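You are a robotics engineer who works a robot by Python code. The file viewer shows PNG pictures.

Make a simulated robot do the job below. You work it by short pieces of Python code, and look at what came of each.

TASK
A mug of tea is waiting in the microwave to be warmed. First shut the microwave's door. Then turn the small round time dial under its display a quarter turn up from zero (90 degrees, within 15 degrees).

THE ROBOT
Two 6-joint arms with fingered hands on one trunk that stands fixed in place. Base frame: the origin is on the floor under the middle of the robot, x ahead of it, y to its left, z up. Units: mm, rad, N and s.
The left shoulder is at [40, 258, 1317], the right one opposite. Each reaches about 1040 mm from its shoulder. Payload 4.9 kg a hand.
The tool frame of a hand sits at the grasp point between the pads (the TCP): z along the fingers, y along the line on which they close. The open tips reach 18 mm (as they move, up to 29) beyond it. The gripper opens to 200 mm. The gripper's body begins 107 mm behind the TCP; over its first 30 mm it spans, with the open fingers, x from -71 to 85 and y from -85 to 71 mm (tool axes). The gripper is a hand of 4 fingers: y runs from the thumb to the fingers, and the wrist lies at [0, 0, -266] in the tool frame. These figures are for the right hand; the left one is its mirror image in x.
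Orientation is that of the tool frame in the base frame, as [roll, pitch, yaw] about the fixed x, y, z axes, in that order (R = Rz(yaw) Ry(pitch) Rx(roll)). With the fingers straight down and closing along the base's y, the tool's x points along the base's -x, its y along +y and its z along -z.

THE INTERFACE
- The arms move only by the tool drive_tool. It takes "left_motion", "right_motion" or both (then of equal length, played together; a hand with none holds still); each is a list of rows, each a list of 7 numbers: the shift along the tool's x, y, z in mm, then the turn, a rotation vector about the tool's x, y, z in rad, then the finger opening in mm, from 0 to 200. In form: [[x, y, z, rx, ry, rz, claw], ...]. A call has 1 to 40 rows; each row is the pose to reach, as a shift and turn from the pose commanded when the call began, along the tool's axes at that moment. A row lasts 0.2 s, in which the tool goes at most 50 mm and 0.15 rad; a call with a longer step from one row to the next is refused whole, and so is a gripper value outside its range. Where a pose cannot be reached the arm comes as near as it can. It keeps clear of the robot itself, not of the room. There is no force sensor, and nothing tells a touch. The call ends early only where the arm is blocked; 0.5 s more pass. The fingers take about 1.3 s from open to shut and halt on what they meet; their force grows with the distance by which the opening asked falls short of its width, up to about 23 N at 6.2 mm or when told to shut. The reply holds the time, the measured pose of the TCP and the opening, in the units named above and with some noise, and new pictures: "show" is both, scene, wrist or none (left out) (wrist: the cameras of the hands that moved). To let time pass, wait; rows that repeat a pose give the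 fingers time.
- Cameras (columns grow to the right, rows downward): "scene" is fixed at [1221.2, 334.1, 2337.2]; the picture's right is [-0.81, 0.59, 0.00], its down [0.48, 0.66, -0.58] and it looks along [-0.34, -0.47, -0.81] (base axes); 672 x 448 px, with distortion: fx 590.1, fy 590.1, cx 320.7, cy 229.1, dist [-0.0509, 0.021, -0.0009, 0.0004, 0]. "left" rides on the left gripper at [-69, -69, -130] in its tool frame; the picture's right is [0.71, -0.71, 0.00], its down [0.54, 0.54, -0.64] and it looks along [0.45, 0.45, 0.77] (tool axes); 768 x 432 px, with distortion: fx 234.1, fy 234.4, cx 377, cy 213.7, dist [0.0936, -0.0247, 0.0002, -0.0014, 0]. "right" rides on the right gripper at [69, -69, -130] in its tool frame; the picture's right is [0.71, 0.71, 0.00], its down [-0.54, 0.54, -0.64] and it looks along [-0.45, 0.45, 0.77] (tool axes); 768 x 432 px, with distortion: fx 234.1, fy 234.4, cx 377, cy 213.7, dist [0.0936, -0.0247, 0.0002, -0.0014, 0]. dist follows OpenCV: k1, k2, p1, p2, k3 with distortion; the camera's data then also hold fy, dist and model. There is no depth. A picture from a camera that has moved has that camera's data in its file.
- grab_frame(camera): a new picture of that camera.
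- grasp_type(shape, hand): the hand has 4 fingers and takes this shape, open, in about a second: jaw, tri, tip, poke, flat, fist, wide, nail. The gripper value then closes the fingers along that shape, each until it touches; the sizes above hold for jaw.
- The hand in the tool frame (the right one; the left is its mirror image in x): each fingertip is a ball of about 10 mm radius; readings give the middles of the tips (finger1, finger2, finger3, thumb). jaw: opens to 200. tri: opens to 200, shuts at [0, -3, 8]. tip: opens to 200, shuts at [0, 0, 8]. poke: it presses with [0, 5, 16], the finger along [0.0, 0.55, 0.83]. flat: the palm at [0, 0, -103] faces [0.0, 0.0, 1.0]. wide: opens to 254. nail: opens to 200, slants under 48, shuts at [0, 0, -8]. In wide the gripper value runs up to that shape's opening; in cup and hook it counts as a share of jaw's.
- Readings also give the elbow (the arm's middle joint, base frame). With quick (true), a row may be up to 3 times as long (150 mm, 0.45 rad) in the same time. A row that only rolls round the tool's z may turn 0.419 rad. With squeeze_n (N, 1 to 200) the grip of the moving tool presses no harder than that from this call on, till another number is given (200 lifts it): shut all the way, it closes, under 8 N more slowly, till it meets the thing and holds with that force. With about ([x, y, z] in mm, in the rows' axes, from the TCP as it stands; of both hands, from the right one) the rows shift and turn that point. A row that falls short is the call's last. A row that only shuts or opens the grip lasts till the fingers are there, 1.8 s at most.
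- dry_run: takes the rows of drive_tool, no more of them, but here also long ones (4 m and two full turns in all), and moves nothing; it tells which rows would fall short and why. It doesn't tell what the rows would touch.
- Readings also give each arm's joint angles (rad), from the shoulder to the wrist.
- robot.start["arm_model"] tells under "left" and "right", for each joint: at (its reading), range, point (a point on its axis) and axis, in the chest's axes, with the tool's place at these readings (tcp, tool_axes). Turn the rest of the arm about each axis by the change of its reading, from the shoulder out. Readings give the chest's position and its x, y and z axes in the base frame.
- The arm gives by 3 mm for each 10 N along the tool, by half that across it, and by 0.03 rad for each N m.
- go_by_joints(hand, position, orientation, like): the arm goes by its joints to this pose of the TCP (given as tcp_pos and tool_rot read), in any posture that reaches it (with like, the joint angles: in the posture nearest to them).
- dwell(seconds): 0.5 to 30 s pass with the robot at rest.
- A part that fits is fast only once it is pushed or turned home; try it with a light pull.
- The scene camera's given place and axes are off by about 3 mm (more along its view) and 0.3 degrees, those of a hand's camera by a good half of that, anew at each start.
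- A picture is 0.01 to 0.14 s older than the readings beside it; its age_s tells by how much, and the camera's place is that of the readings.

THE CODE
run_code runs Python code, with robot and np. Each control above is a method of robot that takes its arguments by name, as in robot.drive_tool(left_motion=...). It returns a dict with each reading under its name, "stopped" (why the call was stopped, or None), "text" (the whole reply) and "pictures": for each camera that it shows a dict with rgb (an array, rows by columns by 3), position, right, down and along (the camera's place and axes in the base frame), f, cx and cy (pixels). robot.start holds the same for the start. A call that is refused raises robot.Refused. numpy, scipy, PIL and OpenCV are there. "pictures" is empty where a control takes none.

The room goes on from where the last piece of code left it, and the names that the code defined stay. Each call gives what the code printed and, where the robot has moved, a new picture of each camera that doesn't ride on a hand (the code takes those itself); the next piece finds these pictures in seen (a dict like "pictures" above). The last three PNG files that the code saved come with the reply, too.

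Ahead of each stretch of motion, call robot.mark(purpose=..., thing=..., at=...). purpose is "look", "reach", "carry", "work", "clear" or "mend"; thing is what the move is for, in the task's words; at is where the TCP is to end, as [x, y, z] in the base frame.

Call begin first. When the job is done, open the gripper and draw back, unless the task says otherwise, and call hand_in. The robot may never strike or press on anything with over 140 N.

Request:
begin()

```text
The code runs in /workdir/runs/start0.
clock: 0.0
left_tcp_pos: [443.7, 405.0, 1200.5]
left_tool_rot: [3.14, 0.001, 3.141]
left_finger_gap: 199.8
left_shape: jaw
left_fingertips: [[-110.5, 0.3, 8.1], [-0.1, 110.6, 8.3], [110.1, 0.2, 7.8], [0.3, -109.7, 8.3]]
left_joint angles: [-0.024, 2.395, 0.0, 2.054, -1.223, 1.419, -1.63]
left_elbow: [78.3, 511.7, 1589.2]
right_tcp_pos: [501.8, -570.6, 1213.8]
right_tool_rot: [-3.141, 0.001, 2.633]
right_finger_gap: 200.0
right_shape: jaw
right_fingertips: [[107.9, -0.3, 8.0], [0.7, 108.8, 8.0], [-109.0, 0.1, 7.9], [0.3, -109.9, 8.3]]
right_joint angles: [-0.154, 2.206, 0.0, 1.613, -1.445, 1.67, 1.609]
right_elbow: [107.3, -558.9, 1533.2]
chest position: [0.7, -0.5, 1314.9]
chest axes: [[1.0, 0.0, 0.0], [0.0, 1.0, 0.0], [0.0, 0.0, 1.0]]
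at 0 s; pictures: scene
```

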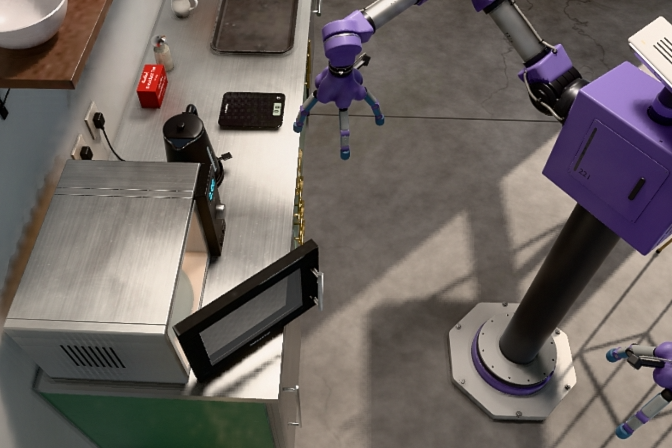

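```python
from PIL import Image
import cv2, json
print(robot.start.keys())
print(robot.start['arm_model'])
P={}
for c in ['scene','left','right']:
    r=robot.grab_frame(camera=c)
    p=r['pictures'][c]
    P[c]=p
    print(c,{k:v for k,v in p.items() if k!='rgb'})
    im=Image.fromarray(p['rgb'])
    im.resize((im.width*2,im.height*2),Image.LANCZOS).save(f'{c}0.png')
```

```text
dict_keys(['stopped', 'text', 'clock', 'left_tcp_pos', 'left_tool_rot', 'left_finger_gap', 'left_shape', 'left_fingertips', 'left_joint angles', 'left_elbow', 'right_tcp_pos', 'right_tool_rot', 'right_finger_gap', 'right_shape', 'right_fingertips', 'right_joint angles', 'right_elbow', 'chest position', 'chest axes', 'pictures', 'arm_model'])
{'left': {'at': [-0.02426, 2.39459, 0.0, 2.05478, -1.22278, 1.41965, -1.62996], 'range': [[-1.15192, 2.96706], [-0.40143, 2.56563], [0.0, 0.0], [0.03491, 2.51327], [-2.86234, 2.86234], [-2.86234, 2.86234], [-3.00197, 3.00197]], 'point': [[40.0, 181.6, 0.0], [40.0, 258.1, 0.0], [42.0, 334.2, 82.1], [79.4, 511.6, 272.9], [206.8, 491.1, 247.6], [443.9, 405.6, 149.5], [444.0, 405.6, 94.5]], 'axis': [[0.0, -1.0, 0.0], [0.9997, 0.0, -0.0243], [0.0, 0.0, 0.0], [-0.0165, 0.7337, -0.6792], [-0.8766, 0.3161, 0.3628], [-0.0519, 0.8643, 0.5003], [-0.0004, -0.0001, 1.0]], 'slides': [False, False, False, False, False, False, False], 'tcp': [444.0, 405.6, -116.2], 'tool_axes': [[-1.0, -0.0006, -0.0004], [-0.0006, 1.0, 0.0001], [0.0004, 0.0001, -1.0]]}, 'right': {'at': [-0.15307, 2.2054, 0.0, 1.61216, -1.44601, 1.66941, 1.60919], 'range': [[-1.15192, 2.96706], [-0.40143, 2.56563], [0.0, 0.0], [0.03491, 2.51327], [-2.86234, 2.86234], [-2.86234, 2.86234], [-3.00197, 3.00197]], 'point': [[40.0, -181.7, 0.0], [40.0, -258.1, 0.0], [50.1, -348.3, 65.6], [106.1, -558.7, 213.6], [235.7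, -580.8, 210.1], [501.8, -571.8, 162.3], [501.8, -571.8, 107.3]], 'axis': [[0.0, -1.0, 0.0], [-0.9883, 0.0, 0.1525], [0.0, 0.0, 0.0], [0.1228, 0.5928, 0.7959], [0.9837, 0.0332, -0.1766], [0.3926, 0.7719, -0.5001], [-0.0003, 0.0003, -1.0]], 'slides': [False, False, False, False, False, False, False], 'tcp': [501.7, -571.7, -103.4], 'tool_axes': [[-0.8732, 0.4874, 0.0004], [0.4874, 0.8732, 0.0001], [-0.0003, 0.0003, -1.0]]}}
scene {'position': array([1221.2,  334.1, 2337.2]), 'right': array([-0.8076,  0.5897,  0.    ]), 'down': array([ 0.4799,  0.6572, -0.5812]), 'along': array([-0.3428, -0.4694, -0.8138]), 'f': 590.1, 'cx': 320.7, 'cy': 229.1, 'fy': 590.1, 'dist': array([-0.0509,  0.021 , -0.0009,  0.0004,  0.    ]), 'model': 'radial', 'age_s': 0.067}
left {'position': array([ 514.4,  337.6, 1329.4]), 'right': array([-0.7057, -0.7085,  0.0018]), 'down': array([-0.5424,  0.5419,  0.642 ]), 'along': array([-0.4559,  0.452 , -0.7667]), 'f': 234.1, 'cx': 377.0, 'cy': 213.7, 'fy': 234.4, 'dist': array([ 0.0936, -0.0247,  0.0002, -0.0014,  0.    ]), 'model': 'radial', 'age_s': 0.021}
right {'position': array([ 407. , -598.8, 1343.3]), 'right': array([-0.2739,  0.9617, -0.0014]), 'down': array([0.7366, 0.2107, 0.6427]), 'along': array([ 0.6185,  0.1752, -0.7661]), 'f': 234.1, 'cx': 377.0, 'cy': 213.7, 'fy': 234.4, 'dist': array([ 0.0936, -0.0247,  0.0002, -0.0014,  0.    ]), 'model': 'radial', 'age_s': 0.04}
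at 0 s; pictures: scene0.png, left0.png, right0.png
```

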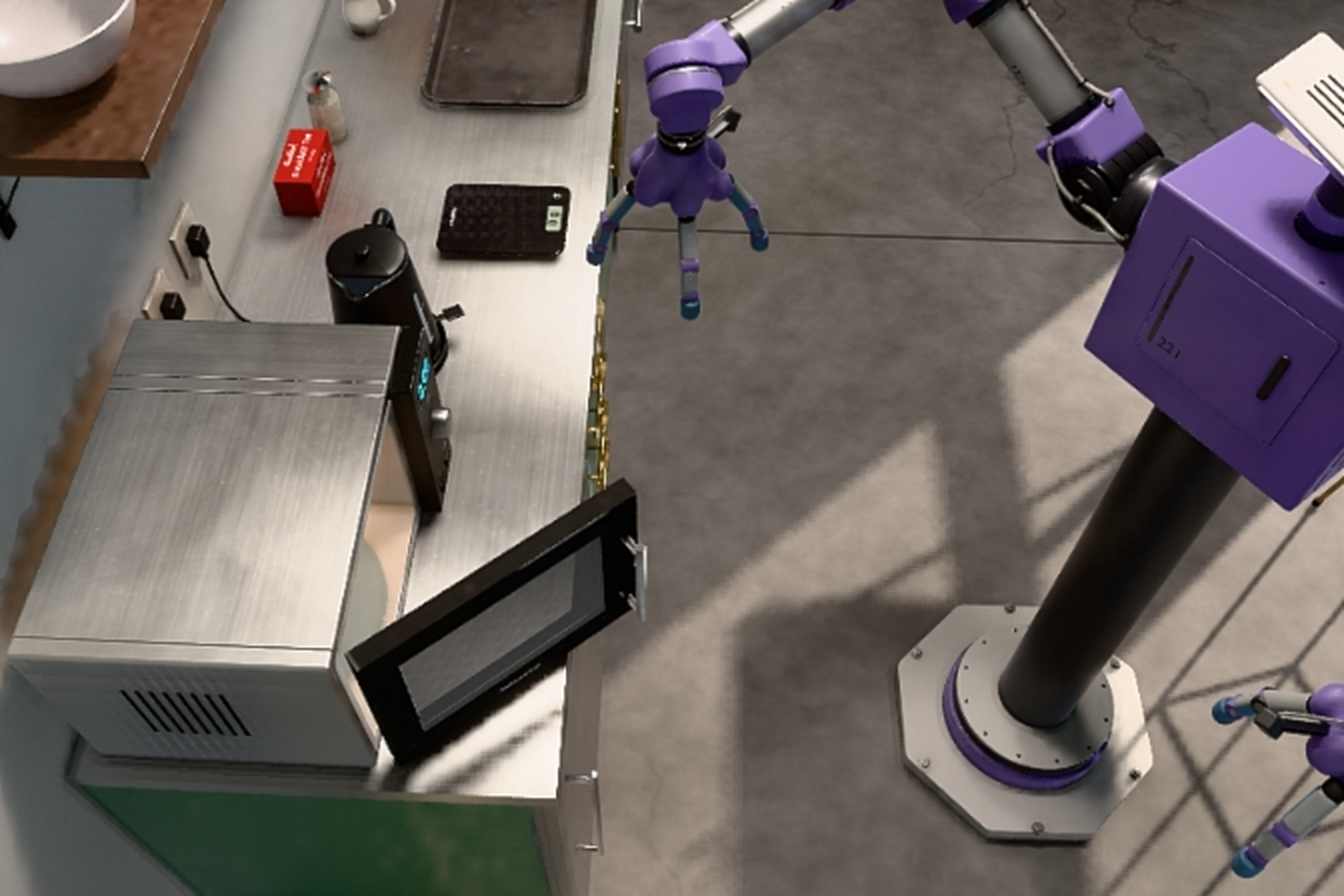

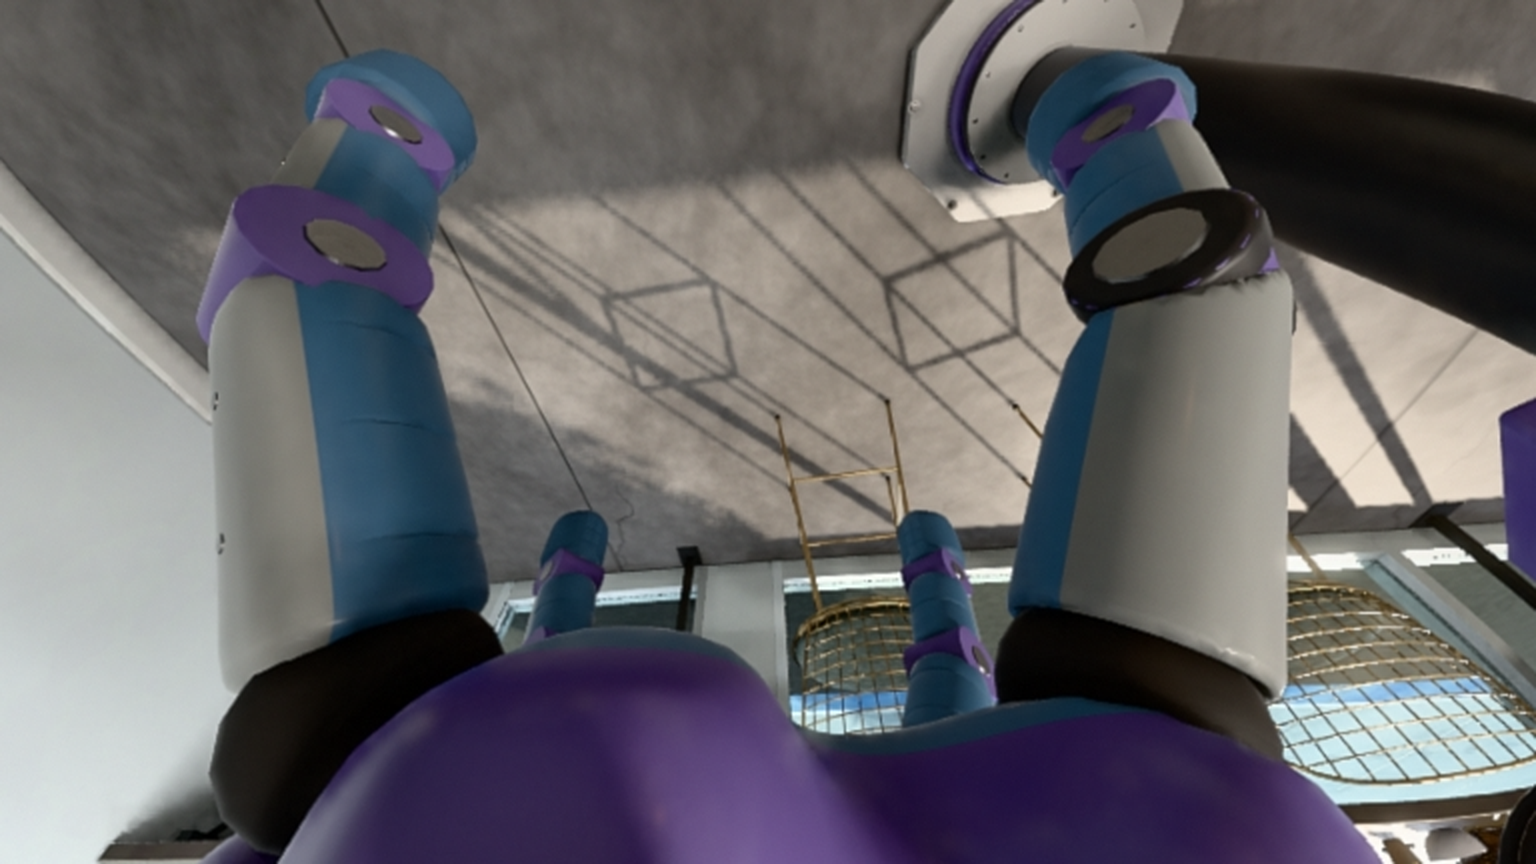

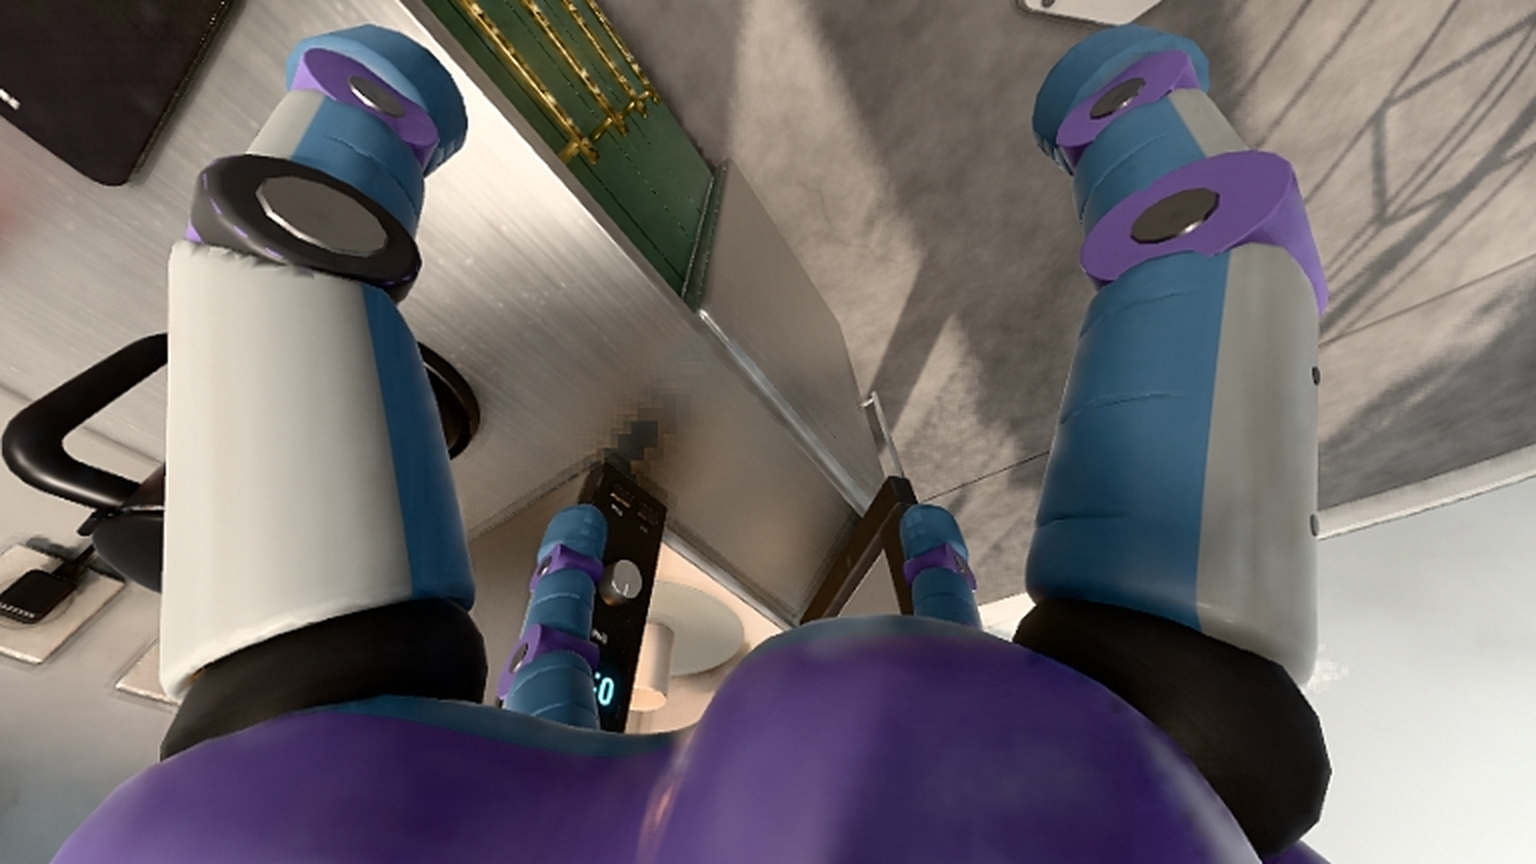

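```python
from scipy.spatial.transform import Rotation as Rot
def Kof(p): return np.array([[p['f'],0,p['cx']],[0,p['fy'],p['cy']],[0,0,1]])
def Rc(p):
    M=np.array([p['right'],p['down'],p['along']]).T
    U,_,V=np.linalg.svd(M); return U@V
def ray(p,u,v):
    x=cv2.undistortPointsIter(np.array([[[u,v]]],float),Kof(p),np.array(p['dist'],float),None,None,(3,100,1e-10))[0,0]
    d=Rc(p)@np.array([x[0],x[1],1]); return np.array(p['position'],float),d/np.linalg.norm(d)
def proj(p,X):
    X=np.atleast_2d(np.array(X,float)); c=(X-p['position'])@Rc(p)
    return cv2.projectPoints(c,np.zeros(3),np.zeros(3),Kof(p),np.array(p['dist'],float))[0][:,0]
def tri(*obs):
    A=np.zeros((3,3));b=np.zeros(3);rs=[]
    for p,u,v in obs:
        o,d=ray(p,u,v);M=np.eye(3)-np.outer(d,d);A+=M;b+=M@o;rs.append((o,M))
    X=np.linalg.solve(A,b); return X,[round(float(np.linalg.norm(M@(X-o))),1) for o,M in rs]
def onz(p,u,v,z):
    o,d=ray(p,u,v); return o+d*(z-o[2])/d[2]
def onplane(p,u,v,P0,n):
    o,d=ray(p,u,v); return o+d*((np.array(P0)-o)@n)/(d@n)
def avg(cam,n=6):
    ps=[robot.grab_frame(camera=cam)['pictures'][cam] for _ in range(n)]
    p=dict(ps[0]); p['rgb']=np.mean([q['rgb'] for q in ps],0).astype(np.uint8)
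    for k in ['position','right','down','along']: p[k]=np.mean([q[k] for q in ps],0)
    return p
from PIL import ImageDraw
def crop(p,x0,y0,x1,y1,s,name,gam=1.0,step=10,pts=None):
    a=(255*(p['rgb'][y0:y1,x0:x1]/255.)**gam).astype(np.uint8)
    im=Image.fromarray(a).resize(((x1-x0)*s,(y1-y0)*s),Image.BICUBIC)
    d=ImageDraw.Draw(im)
    for x in range((x0//step+1)*step,x1,step):
        X=(x-x0+.5)*s; d.line([X,0,X,8],fill='yellow'); d.text((X+2,8),str(x),fill='yellow')
    for y in range((y0//step+1)*step,y1,step):
        Y=(y-y0+.5)*s; d.line([0,Y,8,Y],fill='yellow'); d.text((10,Y-5),str(y),fill='yellow')
    if pts is not None:
        for u,v in pts:
            X=(u-x0+.5)*s;Y=(v-y0+.5)*s; d.ellipse([X-3,Y-3,X+3,Y+3],outline='red')
    im.save(name)
S0=avg('scene');R0=avg('right')
crop(S0,150,150,340,400,5,'a.png',0.6)
crop(R0,260,180,500,380,5,'b.png',0.7)
crop(S0,180,150,250,270,9,'c.png',0.6)
```

```text
at 0 s; pictures: a.png, b.png, c.png
```

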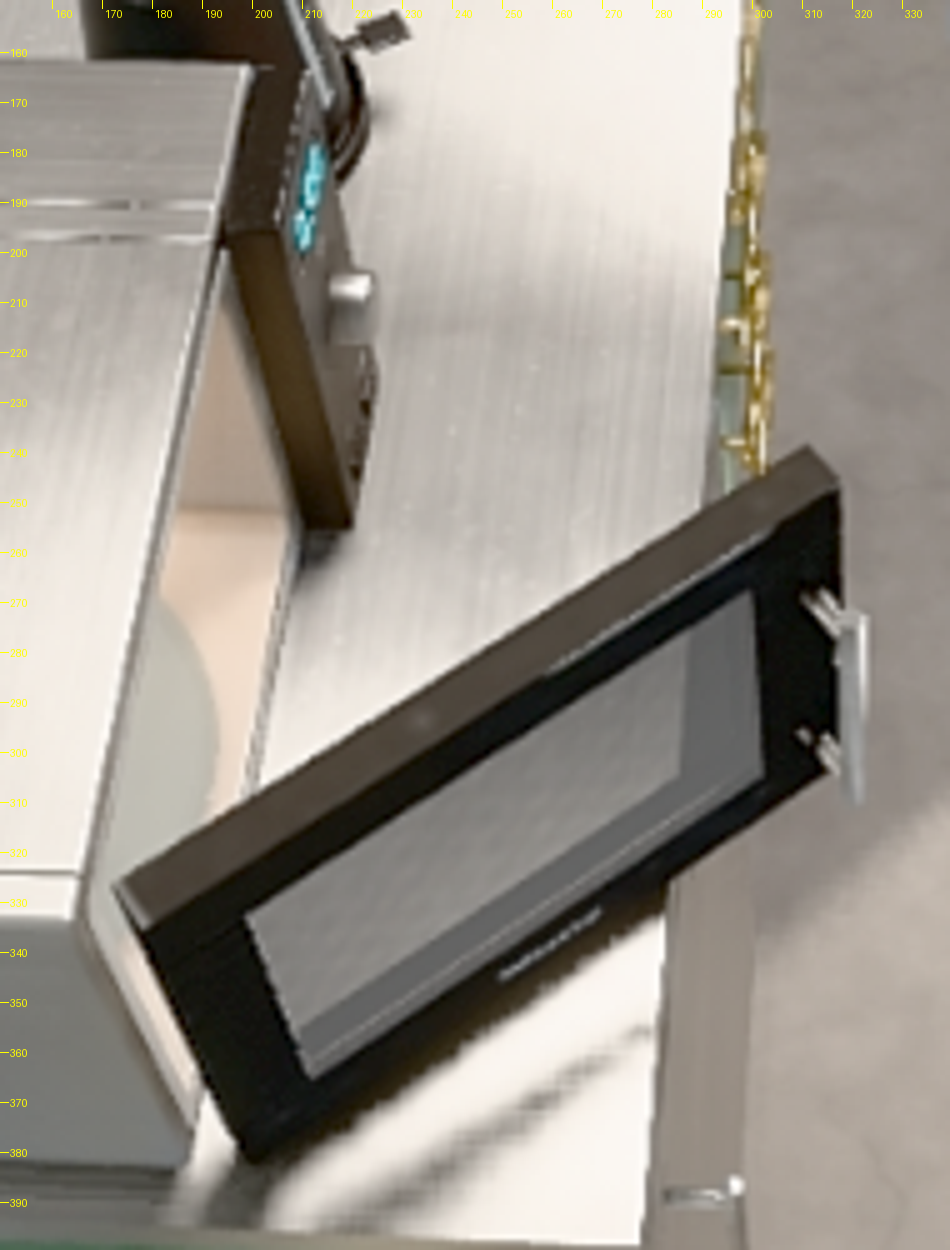

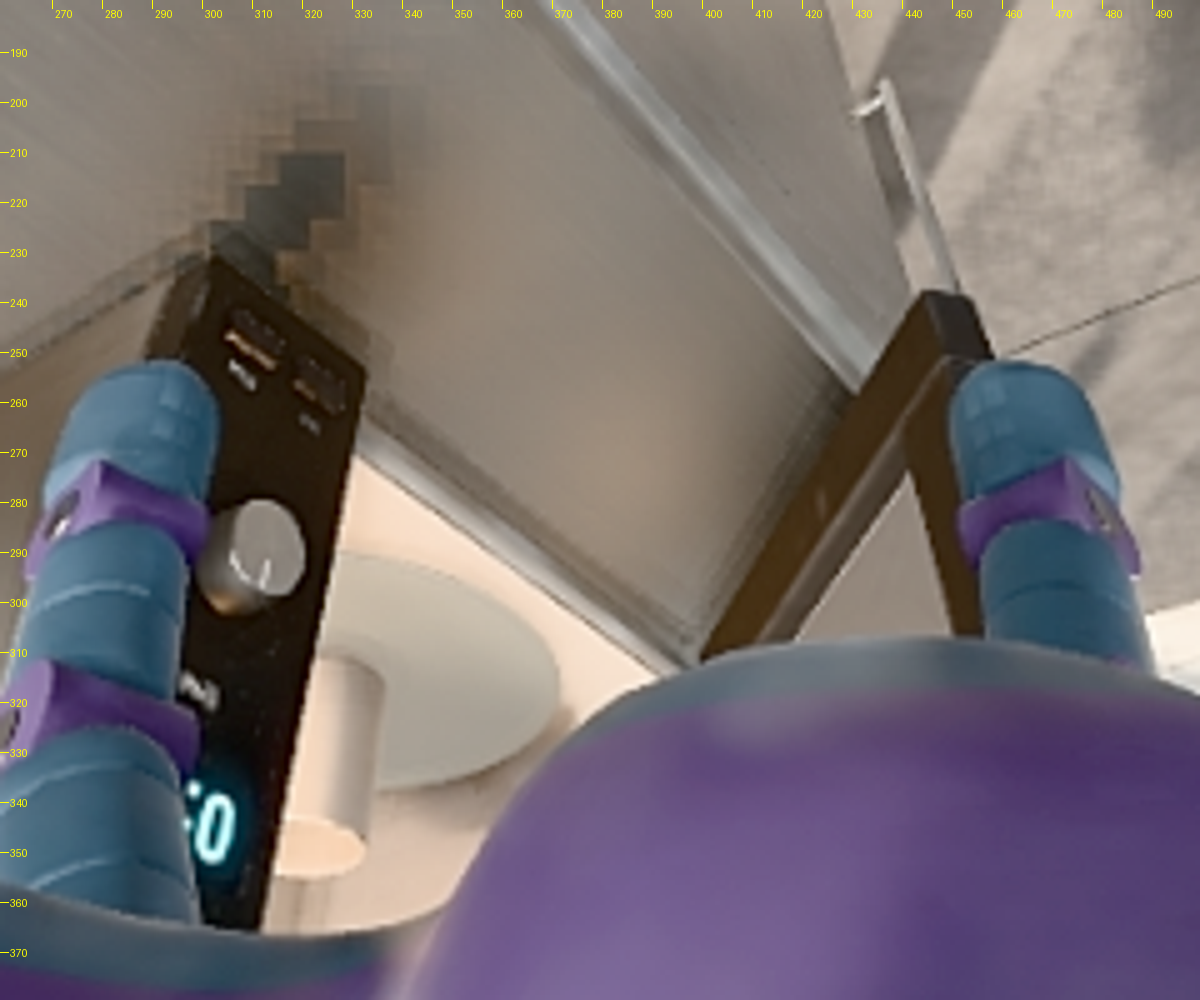

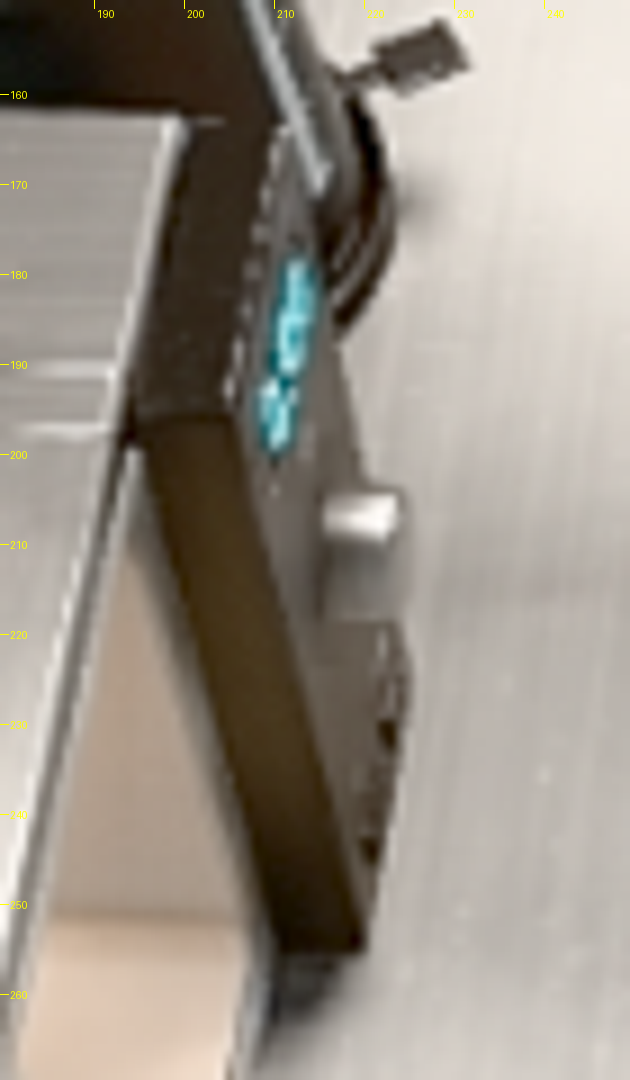

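```python
np.set_printoptions(precision=1,suppress=True)
print('panel BL',tri((S0,220,255),(R0,332.5,254)))
print('panel BR',tri((S0,225,223),(R0,302,230.5)))
print('dial',tri((S0,224,211),(R0,313,289)))
print('door outer bottom',tri((S0,317,303),(R0,453,238.5)))
print('disp 0',tri((S0,210,196),(R0,302.5,345)))
# vertical edges: height of top from panel's left edge
B,_=tri((S0,220,255),(R0,332.5,254))
for z in range(1050,1250,20):
    print(z,proj(S0,[B[0],B[1],z]))
```

```text
panel BL (array([ 912.9, -578.6,  925. ]), [1.8, 1.8])
panel BR (array([ 843.5, -664.5,  927.9]), [0.6, 0.6])
dial (array([ 862. , -605.4, 1065.1]), [2.0, 2.0])
door outer bottom (array([ 776.7, -290.9,  918.1]), [0.4, 0.4])
disp 0 (array([ 892.4, -600. , 1158.1]), [2.0, 2.0])
1050 [[213.  229.2]]
1070 [[211.9 224.8]]
1090 [[210.7 220.4]]
1110 [[209.6 215.8]]
1130 [[208.4 211.2]]
1150 [[207.2 206.4]]
1170 [[205.9 201.5]]
1190 [[204.7 196.6]]
1210 [[203.4 191.5]]
1230 [[202.1 186.3]]
at 0 s; pictures: none, as the robot has not moved
```

```python
zt=1193
pts={'panel TL front':(205,195.5),'panel TR front':(210.5,163),'panel TL back':(194.5,196),'panel TR back':(200,163),
'body front left':(165.3,333),'body back left':(4,327),'body back right':(67,160),
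'door hinge inner':(172,326.5),'door hinge outer':(179,335.5),'door free inner':(311,238.5),'door free outer':(317.3,246.5)}
W={}
for k,(u,v) in pts.items():
    W[k]=onz(S0,u,v,zt);print(k,W[k])
print('bottom hinge outer',onz(S0,199.5,382,925))
print('body bottom', onz(S0,187,383,925))
for u,v in [(278,398),(283,325),(290,250),(297,170),(305,60)]:
    print('counter',onz(S0,u,v,910))
print('kettle lid', onz(S0,182,126,1130), 'base', onz(S0,205,172,910),'lever',onz(S0,226,156,940))
crop(S0,290,230,340,320,12,'a.png',0.6)
crop(S0,130,90,260,200,8,'b.png',0.6)
```

```text
panel TL front [ 911.3 -578.7 1193. ]
panel TR front [ 846.  -664.9 1193. ]
panel TL back [ 933.3 -592.8 1193. ]
panel TR back [ 868.1 -681.1 1193. ]
body front left [1166.4 -301.4 1193. ]
body back left [1445.1 -519.1 1193. ]
body back right [1146.3 -898.9 1193. ]
door hinge inner [1147.6 -306.6 1193. ]
door hinge outer [1145.5 -279.1 1193. ]
door free inner [ 773.8 -317.4 1193. ]
door free outer [ 775.1 -290.3 1193. ]
bottom hinge outer [1147.  -280.2  925. ]
body bottom [1173.7 -296.2  925. ]
counter [1008.9 -136.1  910. ]
counter [ 886.7 -294.5  910. ]
counter [ 735.9 -481.5  910. ]
counter [ 544.2 -721.7  910. ]
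counter [  207.8 -1153.7   910. ]
kettle lid [ 820.5 -893.4 1130. ] base [ 786.8 -888.8  910. ] lever [ 708.  -882.5  940. ]
at 0 s; pictures: a.png, b.png
```

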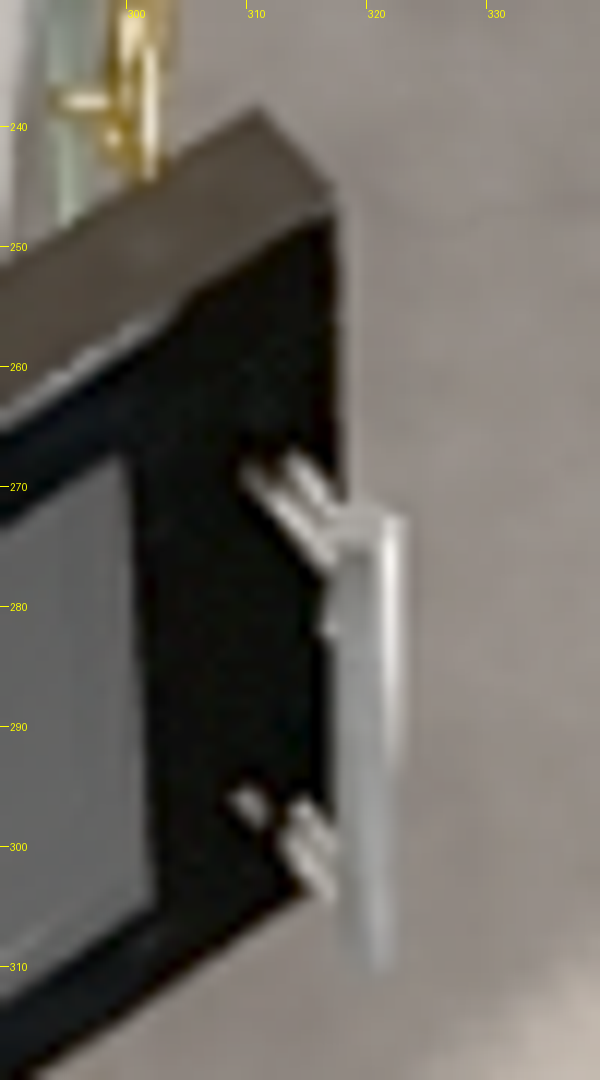

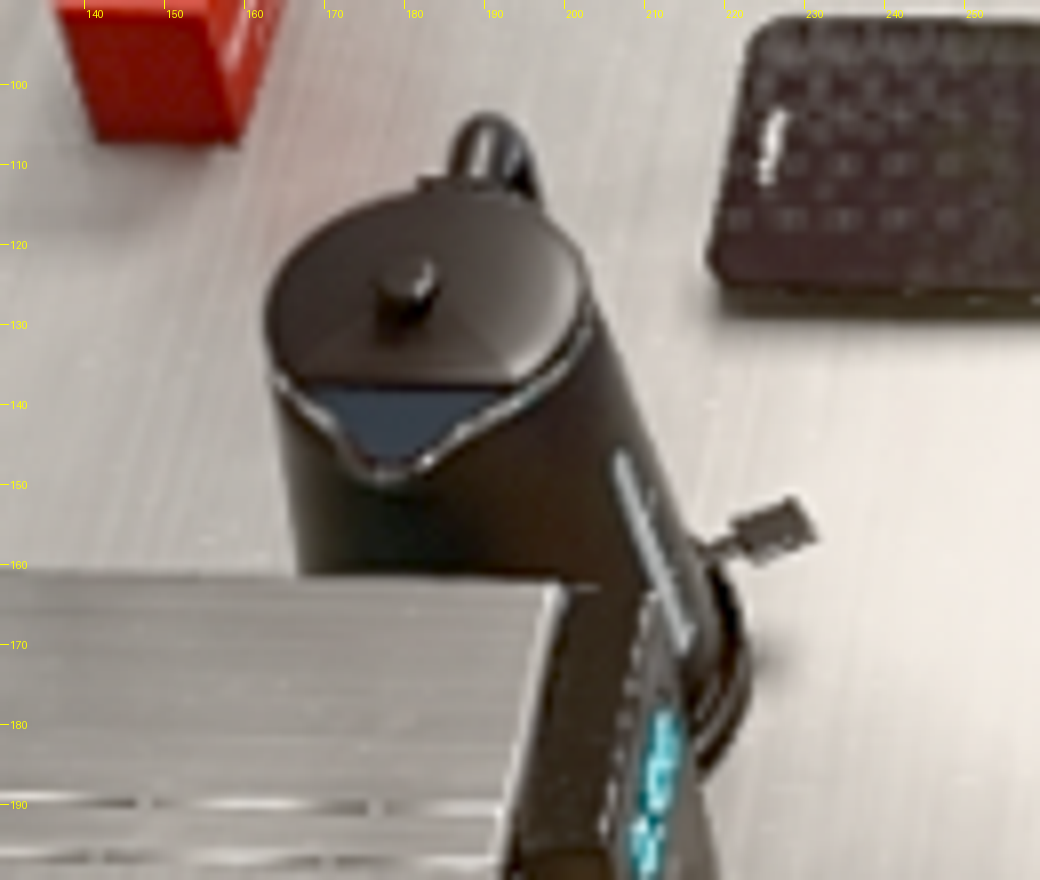

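```python
from scipy.optimize import least_squares
H=np.array([1145.5,-280,0]); t=np.array([0.617,0.787,0]); t/=np.linalg.norm(t); n=np.array([-t[1],t[0],0])
def dirs(a): # radial dir and outer normal of door at angle a (deg)
    a=np.radians(a); e=np.array([np.cos(a),np.sin(a),0]); return e,np.array([e[1],-e[0],0])
e0,m0=dirs(181.6); print(e0,m0,dirs(231.9))
def dc(X): return np.array([(X-H)@e0,(X-H)@m0,X[2]])
for k,uv in {'win top free':(299.3,267),'win bot free':(302.5,305),'win top hinge':(198,332),'post top':(311.5,269),'post bot':(311,297)}.items():
    print(k,dc(onplane(S0,*uv,H,m0)))
for off in (30,40,50):
    print(off,dc(onplane(S0,320,273,H+off*m0,m0)),dc(onplane(S0,319.5,309,H+off*m0,m0)))
AM=robot.start['arm_model']['right']; CH=np.array([0,0,1317.])
def fk(q):
    R=np.eye(3);p=np.zeros(3);pts=[]
    for i in range(7):
        pt=np.array(AM['point'][i]);pts.append(R@pt+p+CH)
        ax=np.array(AM['axis'][i])
        if np.linalg.norm(ax)<.5: continue
        Ri=Rot.from_rotvec(ax/np.linalg.norm(ax)*(q[i]-AM['at'][i])).as_matrix()
        p=p+R@(pt-Ri@pt);R=R@Ri
    return R@np.array(AM['tcp'])+p+CH,R@np.array(AM['tool_axes']).T,pts
idx=[0,1,3,4,5,6]
def ik(P_,R_,q0):
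    def f(x):
        q=np.zeros(7);q[idx]=x;p,R,_=fk(q)
        return np.r_[p-P_,300*Rot.from_matrix(R_.T@R).as_rotvec()]
    s=least_squares(f,np.array(q0)[idx]);q=np.zeros(7);q[idx]=s.x;return q,np.linalg.norm(s.fun)
def ori(yaw,down,roll):
    # z along yaw/pitch; roll=0: hand camera straight on top; + = clockwise seen from behind
    y,d=np.radians([yaw,down]);z=np.array([np.cos(y)*np.cos(d),np.sin(y)*np.cos(d),-np.sin(d)])
    r=np.array([np.sin(y),-np.cos(y),0]);up=np.cross(r,z)
    x=(up+r)/np.sqrt(2);yy=np.cross(z,x)
    return np.array([x,yy,z]).T@Rot.from_rotvec([0,0,np.radians(roll)]).as_matrix()
print(ori(0,0,0)@np.array([69,-69,0]))
q0=np.array(AM['at']);p0,Rr0,_=fk(q0)
from scipy.spatial.transform import Slerp
np.set_printoptions(precision=2,suppress=True)
D=np.array([862,-605.4,1065.])
for roll in (-180,-135,-90,-45,0,45,90,135):
    print('roll',roll,'turn',np.degrees(Rot.from_matrix(Rr0.T@ori(-62,20,roll)).magnitude()))
    q=q0;pp,RR=p0,Rr0
    for P_,R_ in [(H+275*e0+20*m0+[0,0,1168],ori(-62,20,roll)),(H-275*t+15*n+[0,0,1168],ori(-38,20,roll)),(D,ori(-38.1,0,roll))]:
        sl=Slerp([0,1],Rot.from_matrix([RR,R_]))
        for s in np.linspace(.1,1,10): q,e=ik(pp+(P_-pp)*s,sl(s).as_matrix(),q)
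        pp,RR=P_,R_; print('  ',q,round(e,1),fk(q)[2][3])
```

```text
[-1. -0.  0.] [-0.  1.  0.] (array([-0.6, -0.8,  0. ]), array([-0.8,  0.6,  0. ]))
win top free [ 316.9   -0.  1155.2]
win bot free [320.3   0.  963.2]
win top hinge [  40.4   -0.  1157.3]
post top [ 352.3   -0.  1111.1]
post bot [348.5  -0.  975.2]
30 [ 355.3   30.  1128.4] [353.4  30.  947.5]
40 [ 347.6   40.  1149.2] [345.7  40.  971.4]
50 [ 339.9   50.  1170. ] [338.1  50.  995.2]
[ 0.   0.  97.6]
roll -180 turn 100.82596200644534
   [-1.27  3.45  0.    0.71 -1.65  1.45  3.85] 0.0 [ 389.24 -145.03 1391.82]
   [-1.23  3.03  0.    0.82 -1.88  0.63  4.11] 0.0 [ 399.98 -300.21 1411.85]
   [-1.35  2.82  0.    1.12 -3.04  1.16  4.87] 0.0 [ 392.49 -377.21 1360.77]
roll -135 turn 133.86175066315874
   [-1.27  3.45  0.    0.71 -1.65  1.45  4.63] 0.0 [ 389.25 -145.03 1391.81]
   [-1.23  3.03  0.    0.82 -1.88  0.63  4.9 ] 0.0 [ 399.98 -300.2  1411.84]
   [-1.36  2.82  0.    1.12 -3.04  1.16  5.65] 0.0 [ 392.5  -377.21 1360.73]
roll -90 turn 170.04332710183164
   [-1.27  3.45  0.    0.71 -1.65  1.45  5.42] 0.0 [ 389.26 -145.02 1391.75]
   [-1.23  3.03  0.    0.82 -1.88  0.63  5.68] 0.0 [ 399.99 -300.19 1411.82]
   [-1.36  2.82  0.    1.12 -3.04  1.16  6.44] 0.0 [ 392.51 -377.18 1360.69]
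roll -45 turn 153.22984171166024
   [-1.27  3.45  0.    0.71 -1.65  1.45 -0.08] 0.0 [ 389.27 -145.03 1391.68]
   [-1.23  3.03  0.    0.82 -1.88  0.63  0.19] 0.0 [ 400.   -300.17 1411.78]
   [-1.36  2.82  0.    1.12 -3.04  1.16  0.94] 0.0 [ 392.52 -377.16 1360.68]
roll 0 turn 118.0685440180298
   [-1.27  3.45  0.    0.71 -1.65  1.45  0.7 ] 0.0 [ 389.29 -145.04 1391.63]
   [-1.23  3.03  0.    0.82 -1.88  0.63  0.97] 0.0 [ 400.01 -300.15 1411.76]
   [-1.36  2.82  0.    1.12 -3.04  1.16  1.73] 0.0 [ 392.53 -377.14 1360.69]
roll 45 turn 88.0190767569577
   [-1.27  3.45  0.    0.71 -1.65  1.45  1.49] 0.0 [ 389.29 -145.04 1391.65]
   [-1.23  3.03  0.    0.82 -1.88  0.63  1.76] 0.0 [ 400.01 -300.15 1411.77]
   [-1.36  2.82  0.    1.12 -3.04  1.16  2.51] 0.0 [ 392.52 -377.14 1360.73]
roll 90 turn 70.93837790957322
   [-1.27  3.45  0.    0.71 -1.65  1.45  2.28] 0.0 [ 389.27 -145.05 1391.71]
   [-1.23  3.03  0.    0.82 -1.88  0.63  2.54] 0.0 [ 400.   -300.17 1411.79]
   [-1.35  2.82  0.    1.12 -3.04  1.16  3.3 ] 0.0 [ 392.51 -377.17 1360.77]
roll 135 turn 76.43981573114417
   [-1.27  3.45  0.    0.71 -1.65  1.45  3.06] 0.0 [ 389.26 -145.04 1391.78]
   [-1.23  3.03  0.    0.82 -1.88  0.63  3.33] 0.0 [ 399.99 -300.19 1411.82]
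   [-1.35  2.82  0.    1.12 -3.04  1.16  4.08] 0.0 [ 392.5  -377.19 1360.78]
at 0 s; pictures: none, as the robot has not moved
```

```python
RG=np.array(AM['range'])
rng=np.random.default_rng(0)
def allik(P_,R_,N=40):
    sols=[]
    for _ in range(N):
        q,e=ik(P_,R_,rng.uniform(RG[:,0],RG[:,1]+1e-9))
        q=(q+np.pi)%(2*np.pi)-np.pi
        if e<.5 and not any(np.abs(q-s).max()<.02 for s in sols): sols.append(q)
    return sorted(sols,key=lambda s:(round(s[0],1),s[4]))
def ok(q): return bool(np.all(q>=RG[:,0]-1e-6)&np.all(q<=RG[:,1]+1e-6))
for nm,P_,R_ in [('start',p0,Rr0),('pre',H+275*e0+20*m0+[0,0,1168],ori(-62,20,0)),('shut',H-275*t+15*n+[0,0,1168],ori(-38,20,0)),('dial',D,ori(-38.1,0,0))]:
    print(nm)
    for q in allik(P_,R_): print('  ',q,ok(q),fk(q)[2][3])
```

```text
start
   [-0.15  2.21  0.    1.61 -1.45  1.67  1.61] True [ 106.1 -558.7 1530.6]
   [-0.15  2.21  0.    1.61  2.7  -1.67 -0.52] True [ 106.14 -558.66 1530.64]
   [ 2.73  0.75  0.   -1.27 -0.19 -1.65 -0.77] False [ 119.83 -513.28 1579.42]
   [ 2.73  0.75  0.   -1.27  1.95  1.65  1.38] False [ 119.78 -513.31 1579.4 ]
pre
   [-1.85 -2.85  0.   -0.37 -1.79  1.68  0.1 ] False [ 374.17 -150.6  1186.12]
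   [-1.85 -2.85  0.   -0.37  2.38 -1.68 -2.02] False [ 374.19 -150.6  1186.18]
   [-1.27 -2.83  0.    0.71 -1.65  1.45  0.7 ] False [ 389.29 -145.04 1391.63]
   [-1.27 -2.83  0.    0.71  2.33 -1.45 -1.6 ] False [ 389.3  -145.04 1391.57]
   [ 1.11 -0.31  0.    0.71 -0.78 -1.73 -2.16] True [ 372.58 -144.97 1186.83]
   [ 1.11 -0.31  0.    0.71  1.31  1.73 -0.08] True [ 372.55 -144.96 1186.76]
   [ 1.69 -0.29  0.   -0.37 -0.79 -1.54 -1.73] False [ 390.96 -150.53 1391.92]
   [ 1.69 -0.29  0.   -0.37  1.45  1.54  0.51] False [ 390.94 -150.52 1392.  ]
shut
   [-1.9   3.04  0.   -0.48 -1.03  0.87 -0.12] False [ 380.63 -297.66 1166.12]
   [-1.23  3.03  0.    0.82 -1.88  0.63  0.97] False [ 400.01 -300.15 1411.76]
   [-1.23  3.03  0.    0.82  1.58 -0.63 -1.85] False [ 400.02 -300.15 1411.73]
   [ 1.07  0.11  0.    0.82 -0.41 -1.02 -2.91] True [ 380.41 -300.06 1166.28]
   [ 1.07  0.11  0.    0.82  2.19  1.02 -0.31] True [ 380.38 -300.08 1166.23]
   [ 1.74  0.11  0.   -0.48 -1.27 -0.62 -2.17] False [ 400.29 -297.58 1411.8 ]
   [ 1.74  0.11  0.   -0.48  1.56  0.62  0.65] False [ 400.28 -297.59 1411.84]
dial
   [-2.38  2.85  0.   -0.78 -1.51  0.53  0.66] False [ 261.94 -366.42 1035.28]
   [-1.36  2.82  0.    1.12 -3.04  1.16  1.73] False [ 392.53 -377.14 1360.69]
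   [-1.36  2.82  0.    1.12  0.74 -1.16 -0.78] False [ 392.53 -377.16 1360.65]
   [ 0.58  0.32  0.    1.12 -0.89 -0.63 -2.48] True [ 259.87 -377.06 1037.97]
   [0.57 0.32 0.   1.12 1.93 0.63 0.34] True [ 259.84 -377.09 1037.96]
   [ 1.6   0.29  0.   -0.78 -2.37 -0.96 -0.91] False [ 395.93 -366.37 1361.09]
   [ 1.6   0.29  0.   -0.78  0.26  0.96  1.72] False [ 395.93 -366.35 1361.13]
at 0 s; pictures: none, as the robot has not moved
```

```python
def handpts(p,R,gap):
    r=10+gap/2
    L=[]
    for a in range(4):
        c,s=np.cos(a*np.pi/2),np.sin(a*np.pi/2)
        for rr,z in [(r,10),((r+60)/2+8,-45),(60,-100),(60,-140)]: L.append([rr*c,rr*s,z])
    L+= [[69,-69,-130],[0,0,-200],[0,0,-266]]
    return p+np.array(L)@R.T
def boxd(X,lo,hi): return np.linalg.norm(np.maximum(0,np.maximum(np.array(lo)-X,X-np.array(hi))),axis=-1)
def clear(X,a=181.6):
    e,m=dirs(a); Xd=np.c_[(X-H)@e,(X-H)@m,X[:,2]]
    Xm=np.c_[-(X-H)@t,(X-H)@n,X[:,2]]
    return dict(door=boxd(Xd,[0,-28,920],[373,0,1193]).min().round(),handle=boxd(Xd,[340,0,960],[358,47,1145]).min().round(),
      mw=boxd(Xm,[0,-400,910],[490,0,1193]).min().round(),counter=boxd(Xm,[-60,-450,0],[2000,215,912]).min().round(),kettle=boxd(X,[720,-1000,900],[900,-800,1170]).min().round())
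def sim(qa,qb,gap=200):
    pa=fk(qa)[0];pb=fk(qb)[0];u=(pb-pa)/np.linalg.norm(pb-pa)
    for s in np.linspace(0,1,11):
        p,R,pts=fk(qa+(qb-qa)*s);d=p-pa
        print(round(s,1),p.round(),'z',R[:,2],'off',np.linalg.norm(d-u*(d@u)).round(),'elb',pts[3].round(),{k:int(v) for k,v in clear(handpts(p,R,gap)).items()})
for P_,R_ in [([640,-200,1200],ori(-50,25,0)),([760,-130,1200],ori(-55,20,0))]:
    q,e=ik(np.array(P_),R_,[1.1,-.3,0,.7,1.3,1.7,0]);print(P_,q,e,ok(q));sim(q0,q)
```

```text
[640, -200, 1200] [ 0.32 -1.04  0.    1.88  1.05  1.24 -0.54] 2.73264296457555e-13 False
0.0 [ 502. -572. 1214.] z [-0.  0. -1.] off 0.0 elb [ 106. -559. 1531.] {'door': 269, 'handle': 303, 'mw': 249, 'counter': 292, 'kettle': 216}
0.1 [ 500. -480. 1161.] z [ 0.07  0.52 -0.85] off 61.0 elb [  85. -613. 1427.] {'door': 249, 'handle': 278, 'mw': 286, 'counter': 234, 'kettle': 301}
0.2 [ 506. -390. 1169.] z [ 0.13  0.89 -0.44] off 71.0 elb [  72. -631. 1310.] {'door': 177, 'handle': 204, 'mw': 331, 'counter': 254, 'kettle': 325}
0.3 [ 512. -334. 1219.] z [0.16 0.98 0.1 ] off 74.0 elb [  71. -610. 1193.] {'door': 161, 'handle': 198, 'mw': 348, 'counter': 294, 'kettle': 324}
0.4 [ 515. -322. 1280.] z [0.14 0.79 0.6 ] off 105.0 elb [  81. -552. 1089.] {'door': 200, 'handle': 233, 'mw': 363, 'counter': 259, 'kettle': 361}
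0.5 [ 517. -347. 1320.] z [0.09 0.36 0.93] off 131.0 elb [  98. -464. 1010.] {'door': 214, 'handle': 244, 'mw': 368, 'counter': 256, 'kettle': 406}
0.6 [ 523. -385. 1323.] z [ 0.06 -0.16  0.98] off 124.0 elb [ 119. -354.  964.] {'door': 212, 'handle': 239, 'mw': 338, 'counter': 291, 'kettle': 388}
0.7 [ 541. -405. 1289.] z [ 0.09 -0.63  0.77] off 84.0 elb [ 138. -234.  956.] {'door': 195, 'handle': 224, 'mw': 303, 'counter': 309, 'kettle': 354}
0.8 [ 571. -384. 1237.] z [ 0.2  -0.91  0.37] off 30.0 elb [ 149. -117.  987.] {'door': 159, 'handle': 182, 'mw': 315, 'counter': 265, 'kettle': 395}
0.9 [ 608. -312. 1197.] z [ 0.38 -0.92 -0.07] off 11.0 elb [ 147.  -14. 1054.] {'door': 103, 'handle': 119, 'mw': 353, 'counter': 249, 'kettle': 489}
1.0 [ 640. -200. 1200.] z [ 0.58 -0.69 -0.42] off 0.0 elb [ 131.   63. 1147.] {'door': 139, 'handle': 148, 'mw': 397, 'counter': 321, 'kettle': 539}
[760, -130, 1200] [ 0.77 -0.67  0.    1.24  1.    1.71 -0.33] 2.1386966186487653e-13 False
0.0 [ 502. -572. 1214.] z [-0.  0. -1.] off 0.0 elb [ 106. -559. 1531.] {'door': 269, 'handle': 303, 'mw': 249, 'counter': 292, 'kettle': 216}
0.1 [ 510. -506. 1199.] z [ 0.12  0.5  -0.86] off 29.0 elb [  80. -609. 1442.] {'door': 248, 'handle': 286, 'mw': 262, 'counter': 257, 'kettle': 276}
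0.2 [ 525. -449. 1229.] z [ 0.21  0.86 -0.47] off 45.0 elb [  72. -631. 1340.] {'door': 207, 'handle': 248, 'mw': 288, 'counter': 265, 'kettle': 299}
0.3 [ 537. -423. 1285.] z [0.23 0.97 0.05] off 88.0 elb [  83. -622. 1237.] {'door': 206, 'handle': 258, 'mw': 305, 'counter': 314, 'kettle': 290}
0.4 [ 543. -432. 1339.] z [0.15 0.81 0.56] off 134.0 elb [ 111. -583. 1144.] {'door': 203, 'handle': 244, 'mw': 297, 'counter': 286, 'kettle': 266}
0.5 [ 549. -466. 1366.] z [0.03 0.43 0.9 ] off 156.0 elb [ 152. -517. 1071.] {'door': 222, 'handle': 269, 'mw': 277, 'counter': 226, 'kettle': 283}
0.6 [ 568. -499. 1352.] z [-0.08 -0.08  0.99] off 142.0 elb [ 199. -430. 1024.] {'door': 201, 'handle': 240, 'mw': 256, 'counter': 202, 'kettle': 292}
0.7 [ 608. -501. 1303.] z [-0.09 -0.56  0.82] off 108.0 elb [ 241. -329. 1009.] {'door': 136, 'handle': 167, 'mw': 199, 'counter': 225, 'kettle': 257}
0.8 [ 667. -445. 1242.] z [ 0.03 -0.89  0.46] off 85.0 elb [ 271. -222. 1025.] {'door': 68, 'handle': 92, 'mw': 184, 'counter': 249, 'kettle': 316}
0.9 [ 727. -319. 1199.] z [ 0.27 -0.96  0.03] off 67.0 elb [ 281. -118. 1067.] {'door': 0, 'handle': 8, 'mw': 249, 'counter': 212, 'kettle': 453}
1.0 [ 760. -130. 1200.] z [ 0.54 -0.77 -0.34] off 0.0 elb [ 266.  -26. 1129.] {'door': 128, 'handle': 130, 'mw': 347, 'counter': 274, 'kettle': 604}
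at 0 s; pictures: none, as the robot has not moved
```

```python
from scipy.optimize import minimize
PV=np.array([800,-225,1235.])
def plen(qa,qb,N=12):
    L=0;A=0;cl=1e9;pp,RR,_=fk(qa);zmin=1e9
    for s in np.linspace(0,1,N+1)[1:]:
        p,R,pts=fk(qa+(qb-qa)*s);L+=np.linalg.norm(p-pp);A+=Rot.from_matrix(RR.T@R).magnitude();pp,RR=p,R
        X=handpts(p,R,200)
        Xd=np.c_[(X-H)@e0,(X-H)@m0,X[:,2]]
        cl=min(cl,boxd(Xd,[0,-28,920],[373,47,1193]).min());zmin=min(zmin,p[2])
    return L,A,cl,zmin,pp,RR
res=[]
for br,qi in [('A',[.5,.8,0,1.6,.5,1.5,1.]),('B',[.5,.8,0,1.6,-1.,-1.,0.])]:
  for roll in (30,):
    RV=ori(-45,22,roll)
    def cost(x):
        q=np.zeros(7);q[idx]=x
        L,A,cl,zmin,p,R=plen(q0,q)
        c=L+np.linalg.norm(PV-p)+150*(A+Rot.from_matrix(R.T@RV).magnitude())+3*max(0,130-cl)+3*max(0,1200-zmin)
        c+=2000*max(0,q[1]-0.9)+2000*max(0,-0.2-q[1])+2000*max(0,.7-(q[5] if br=='A' else -q[5]))
        return c
    s=minimize(cost,np.array(qi)[idx],method='SLSQP',options=dict(maxiter=60))
    q=np.zeros(7);q[idx]=s.x;res.append(q)
    print(br,roll,round(s.fun),q,ok(q),plen(q0,q)[:4]);sim(q0,q)
```

```text
A 30 1170 [ 0.32  0.9   0.    1.09 -0.87  1.87  1.92] True (np.float64(127.93731939316834), 2.1916479717670745, np.float64(183.66419837277337), np.float64(1200.0000102711374))
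0.0 [ 502. -572. 1214.] z [-0.  0. -1.] off 0.0 elb [ 106. -559. 1531.] {'door': 269, 'handle': 303, 'mw': 249, 'counter': 292, 'kettle': 216}
0.1 [ 506. -568. 1208.] z [ 0.06  0.19 -0.98] off 5.0 elb [  92. -585. 1493.] {'door': 260, 'handle': 297, 'mw': 249, 'counter': 280, 'kettle': 212}
0.2 [ 512. -562. 1204.] z [ 0.13  0.37 -0.92] off 9.0 elb [  81. -606. 1451.] {'door': 255, 'handle': 295, 'mw': 249, 'counter': 267, 'kettle': 212}
0.3 [ 520. -555. 1201.] z [ 0.2   0.53 -0.82] off 11.0 elb [  74. -620. 1406.] {'door': 254, 'handle': 297, 'mw': 246, 'counter': 254, 'kettle': 214}
0.4 [ 529. -548. 1200.] z [ 0.27  0.67 -0.69] off 11.0 elb [  71. -629. 1359.] {'door': 256, 'handle': 301, 'mw': 243, 'counter': 242, 'kettle': 216}
0.5 [ 538. -540. 1200.] z [ 0.32  0.79 -0.53] off 10.0 elb [  73. -631. 1312.] {'door': 261, 'handle': 307, 'mw': 239, 'counter': 232, 'kettle': 217}
0.6 [ 549. -533. 1201.] z [ 0.36  0.87 -0.35] off 7.0 elb [  80. -627. 1265.] {'door': 265, 'handle': 313, 'mw': 236, 'counter': 223, 'kettle': 221}
0.7 [ 560. -524. 1203.] z [ 0.38  0.91 -0.15] off 5.0 elb [  91. -617. 1220.] {'door': 269, 'handle': 307, 'mw': 234, 'counter': 217, 'kettle': 214}
0.8 [ 572. -516. 1204.] z [0.38 0.92 0.05] off 3.0 elb [ 105. -600. 1178.] {'door': 247, 'handle': 279, 'mw': 236, 'counter': 214, 'kettle': 215}
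0.9 [ 585. -506. 1204.] z [0.37 0.89 0.25] off 1.0 elb [ 123. -577. 1140.] {'door': 217, 'handle': 248, 'mw': 234, 'counter': 213, 'kettle': 209}
1.0 [ 599. -494. 1204.] z [0.34 0.83 0.44] off 0.0 elb [ 144. -549. 1106.] {'door': 184, 'handle': 215, 'mw': 219, 'counter': 175, 'kettle': 204}
B 30 1405 [ 0.42  0.35  0.    1.62 -0.86 -0.7  -1.12] True (np.float64(357.1121952025252), 3.3867152284136814, np.float64(130.0012052952894), np.float64(1181.2614288624595))
0.0 [ 502. -572. 1214.] z [-0.  0. -1.] off 0.0 elb [ 106. -559. 1531.] {'door': 269, 'handle': 303, 'mw': 249, 'counter': 292, 'kettle': 216}
0.1 [ 550. -569. 1189.] z [ 0.24  0.15 -0.96] off 29.0 elb [  88. -594. 1475.] {'door': 250, 'handle': 283, 'mw': 201, 'counter': 248, 'kettle': 223}
0.2 [ 601. -560. 1180.] z [ 0.47  0.28 -0.84] off 43.0 elb [  76. -618. 1413.] {'door': 230, 'handle': 263, 'mw': 186, 'counter': 232, 'kettle': 167}
0.3 [ 651. -548. 1186.] z [ 0.68  0.36 -0.64] off 43.0 elb [  72. -630. 1347.] {'door': 205, 'handle': 238, 'mw': 142, 'counter': 189, 'kettle': 156}
0.4 [ 695. -540. 1204.] z [ 0.83  0.39 -0.4 ] off 30.0 elb [  76. -629. 1280.] {'door': 173, 'handle': 208, 'mw': 97, 'counter': 189, 'kettle': 174}
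0.5 [ 730. -539. 1228.] z [ 0.93  0.34 -0.14] off 10.0 elb [  87. -616. 1215.] {'door': 144, 'handle': 180, 'mw': 105, 'counter': 214, 'kettle': 161}
0.6 [ 756. -543. 1251.] z [0.97 0.22 0.1 ] off 12.0 elb [ 105. -590. 1155.] {'door': 133, 'handle': 171, 'mw': 87, 'counter': 248, 'kettle': 159}
0.7 [ 773. -551. 1267.] z [0.96 0.05 0.27] off 29.0 elb [ 129. -553. 1103.] {'door': 147, 'handle': 184, 'mw': 56, 'counter': 272, 'kettle': 168}
0.8 [ 783. -556. 1270.] z [ 0.92 -0.16  0.37] off 34.0 elb [ 156. -505. 1061.] {'door': 168, 'handle': 203, 'mw': 46, 'counter': 266, 'kettle': 165}
0.9 [ 788. -553. 1262.] z [ 0.85 -0.37  0.37] off 25.0 elb [ 185. -450. 1030.] {'door': 169, 'handle': 202, 'mw': 57, 'counter': 257, 'kettle': 160}
1.0 [ 791. -536. 1243.] z [ 0.79 -0.54  0.29] off 0.0 elb [ 214. -387. 1011.] {'door': 130, 'handle': 165, 'mw': 87, 'counter': 247, 'kettle': 177}
at 0 s; pictures: none, as the robot has not moved
```

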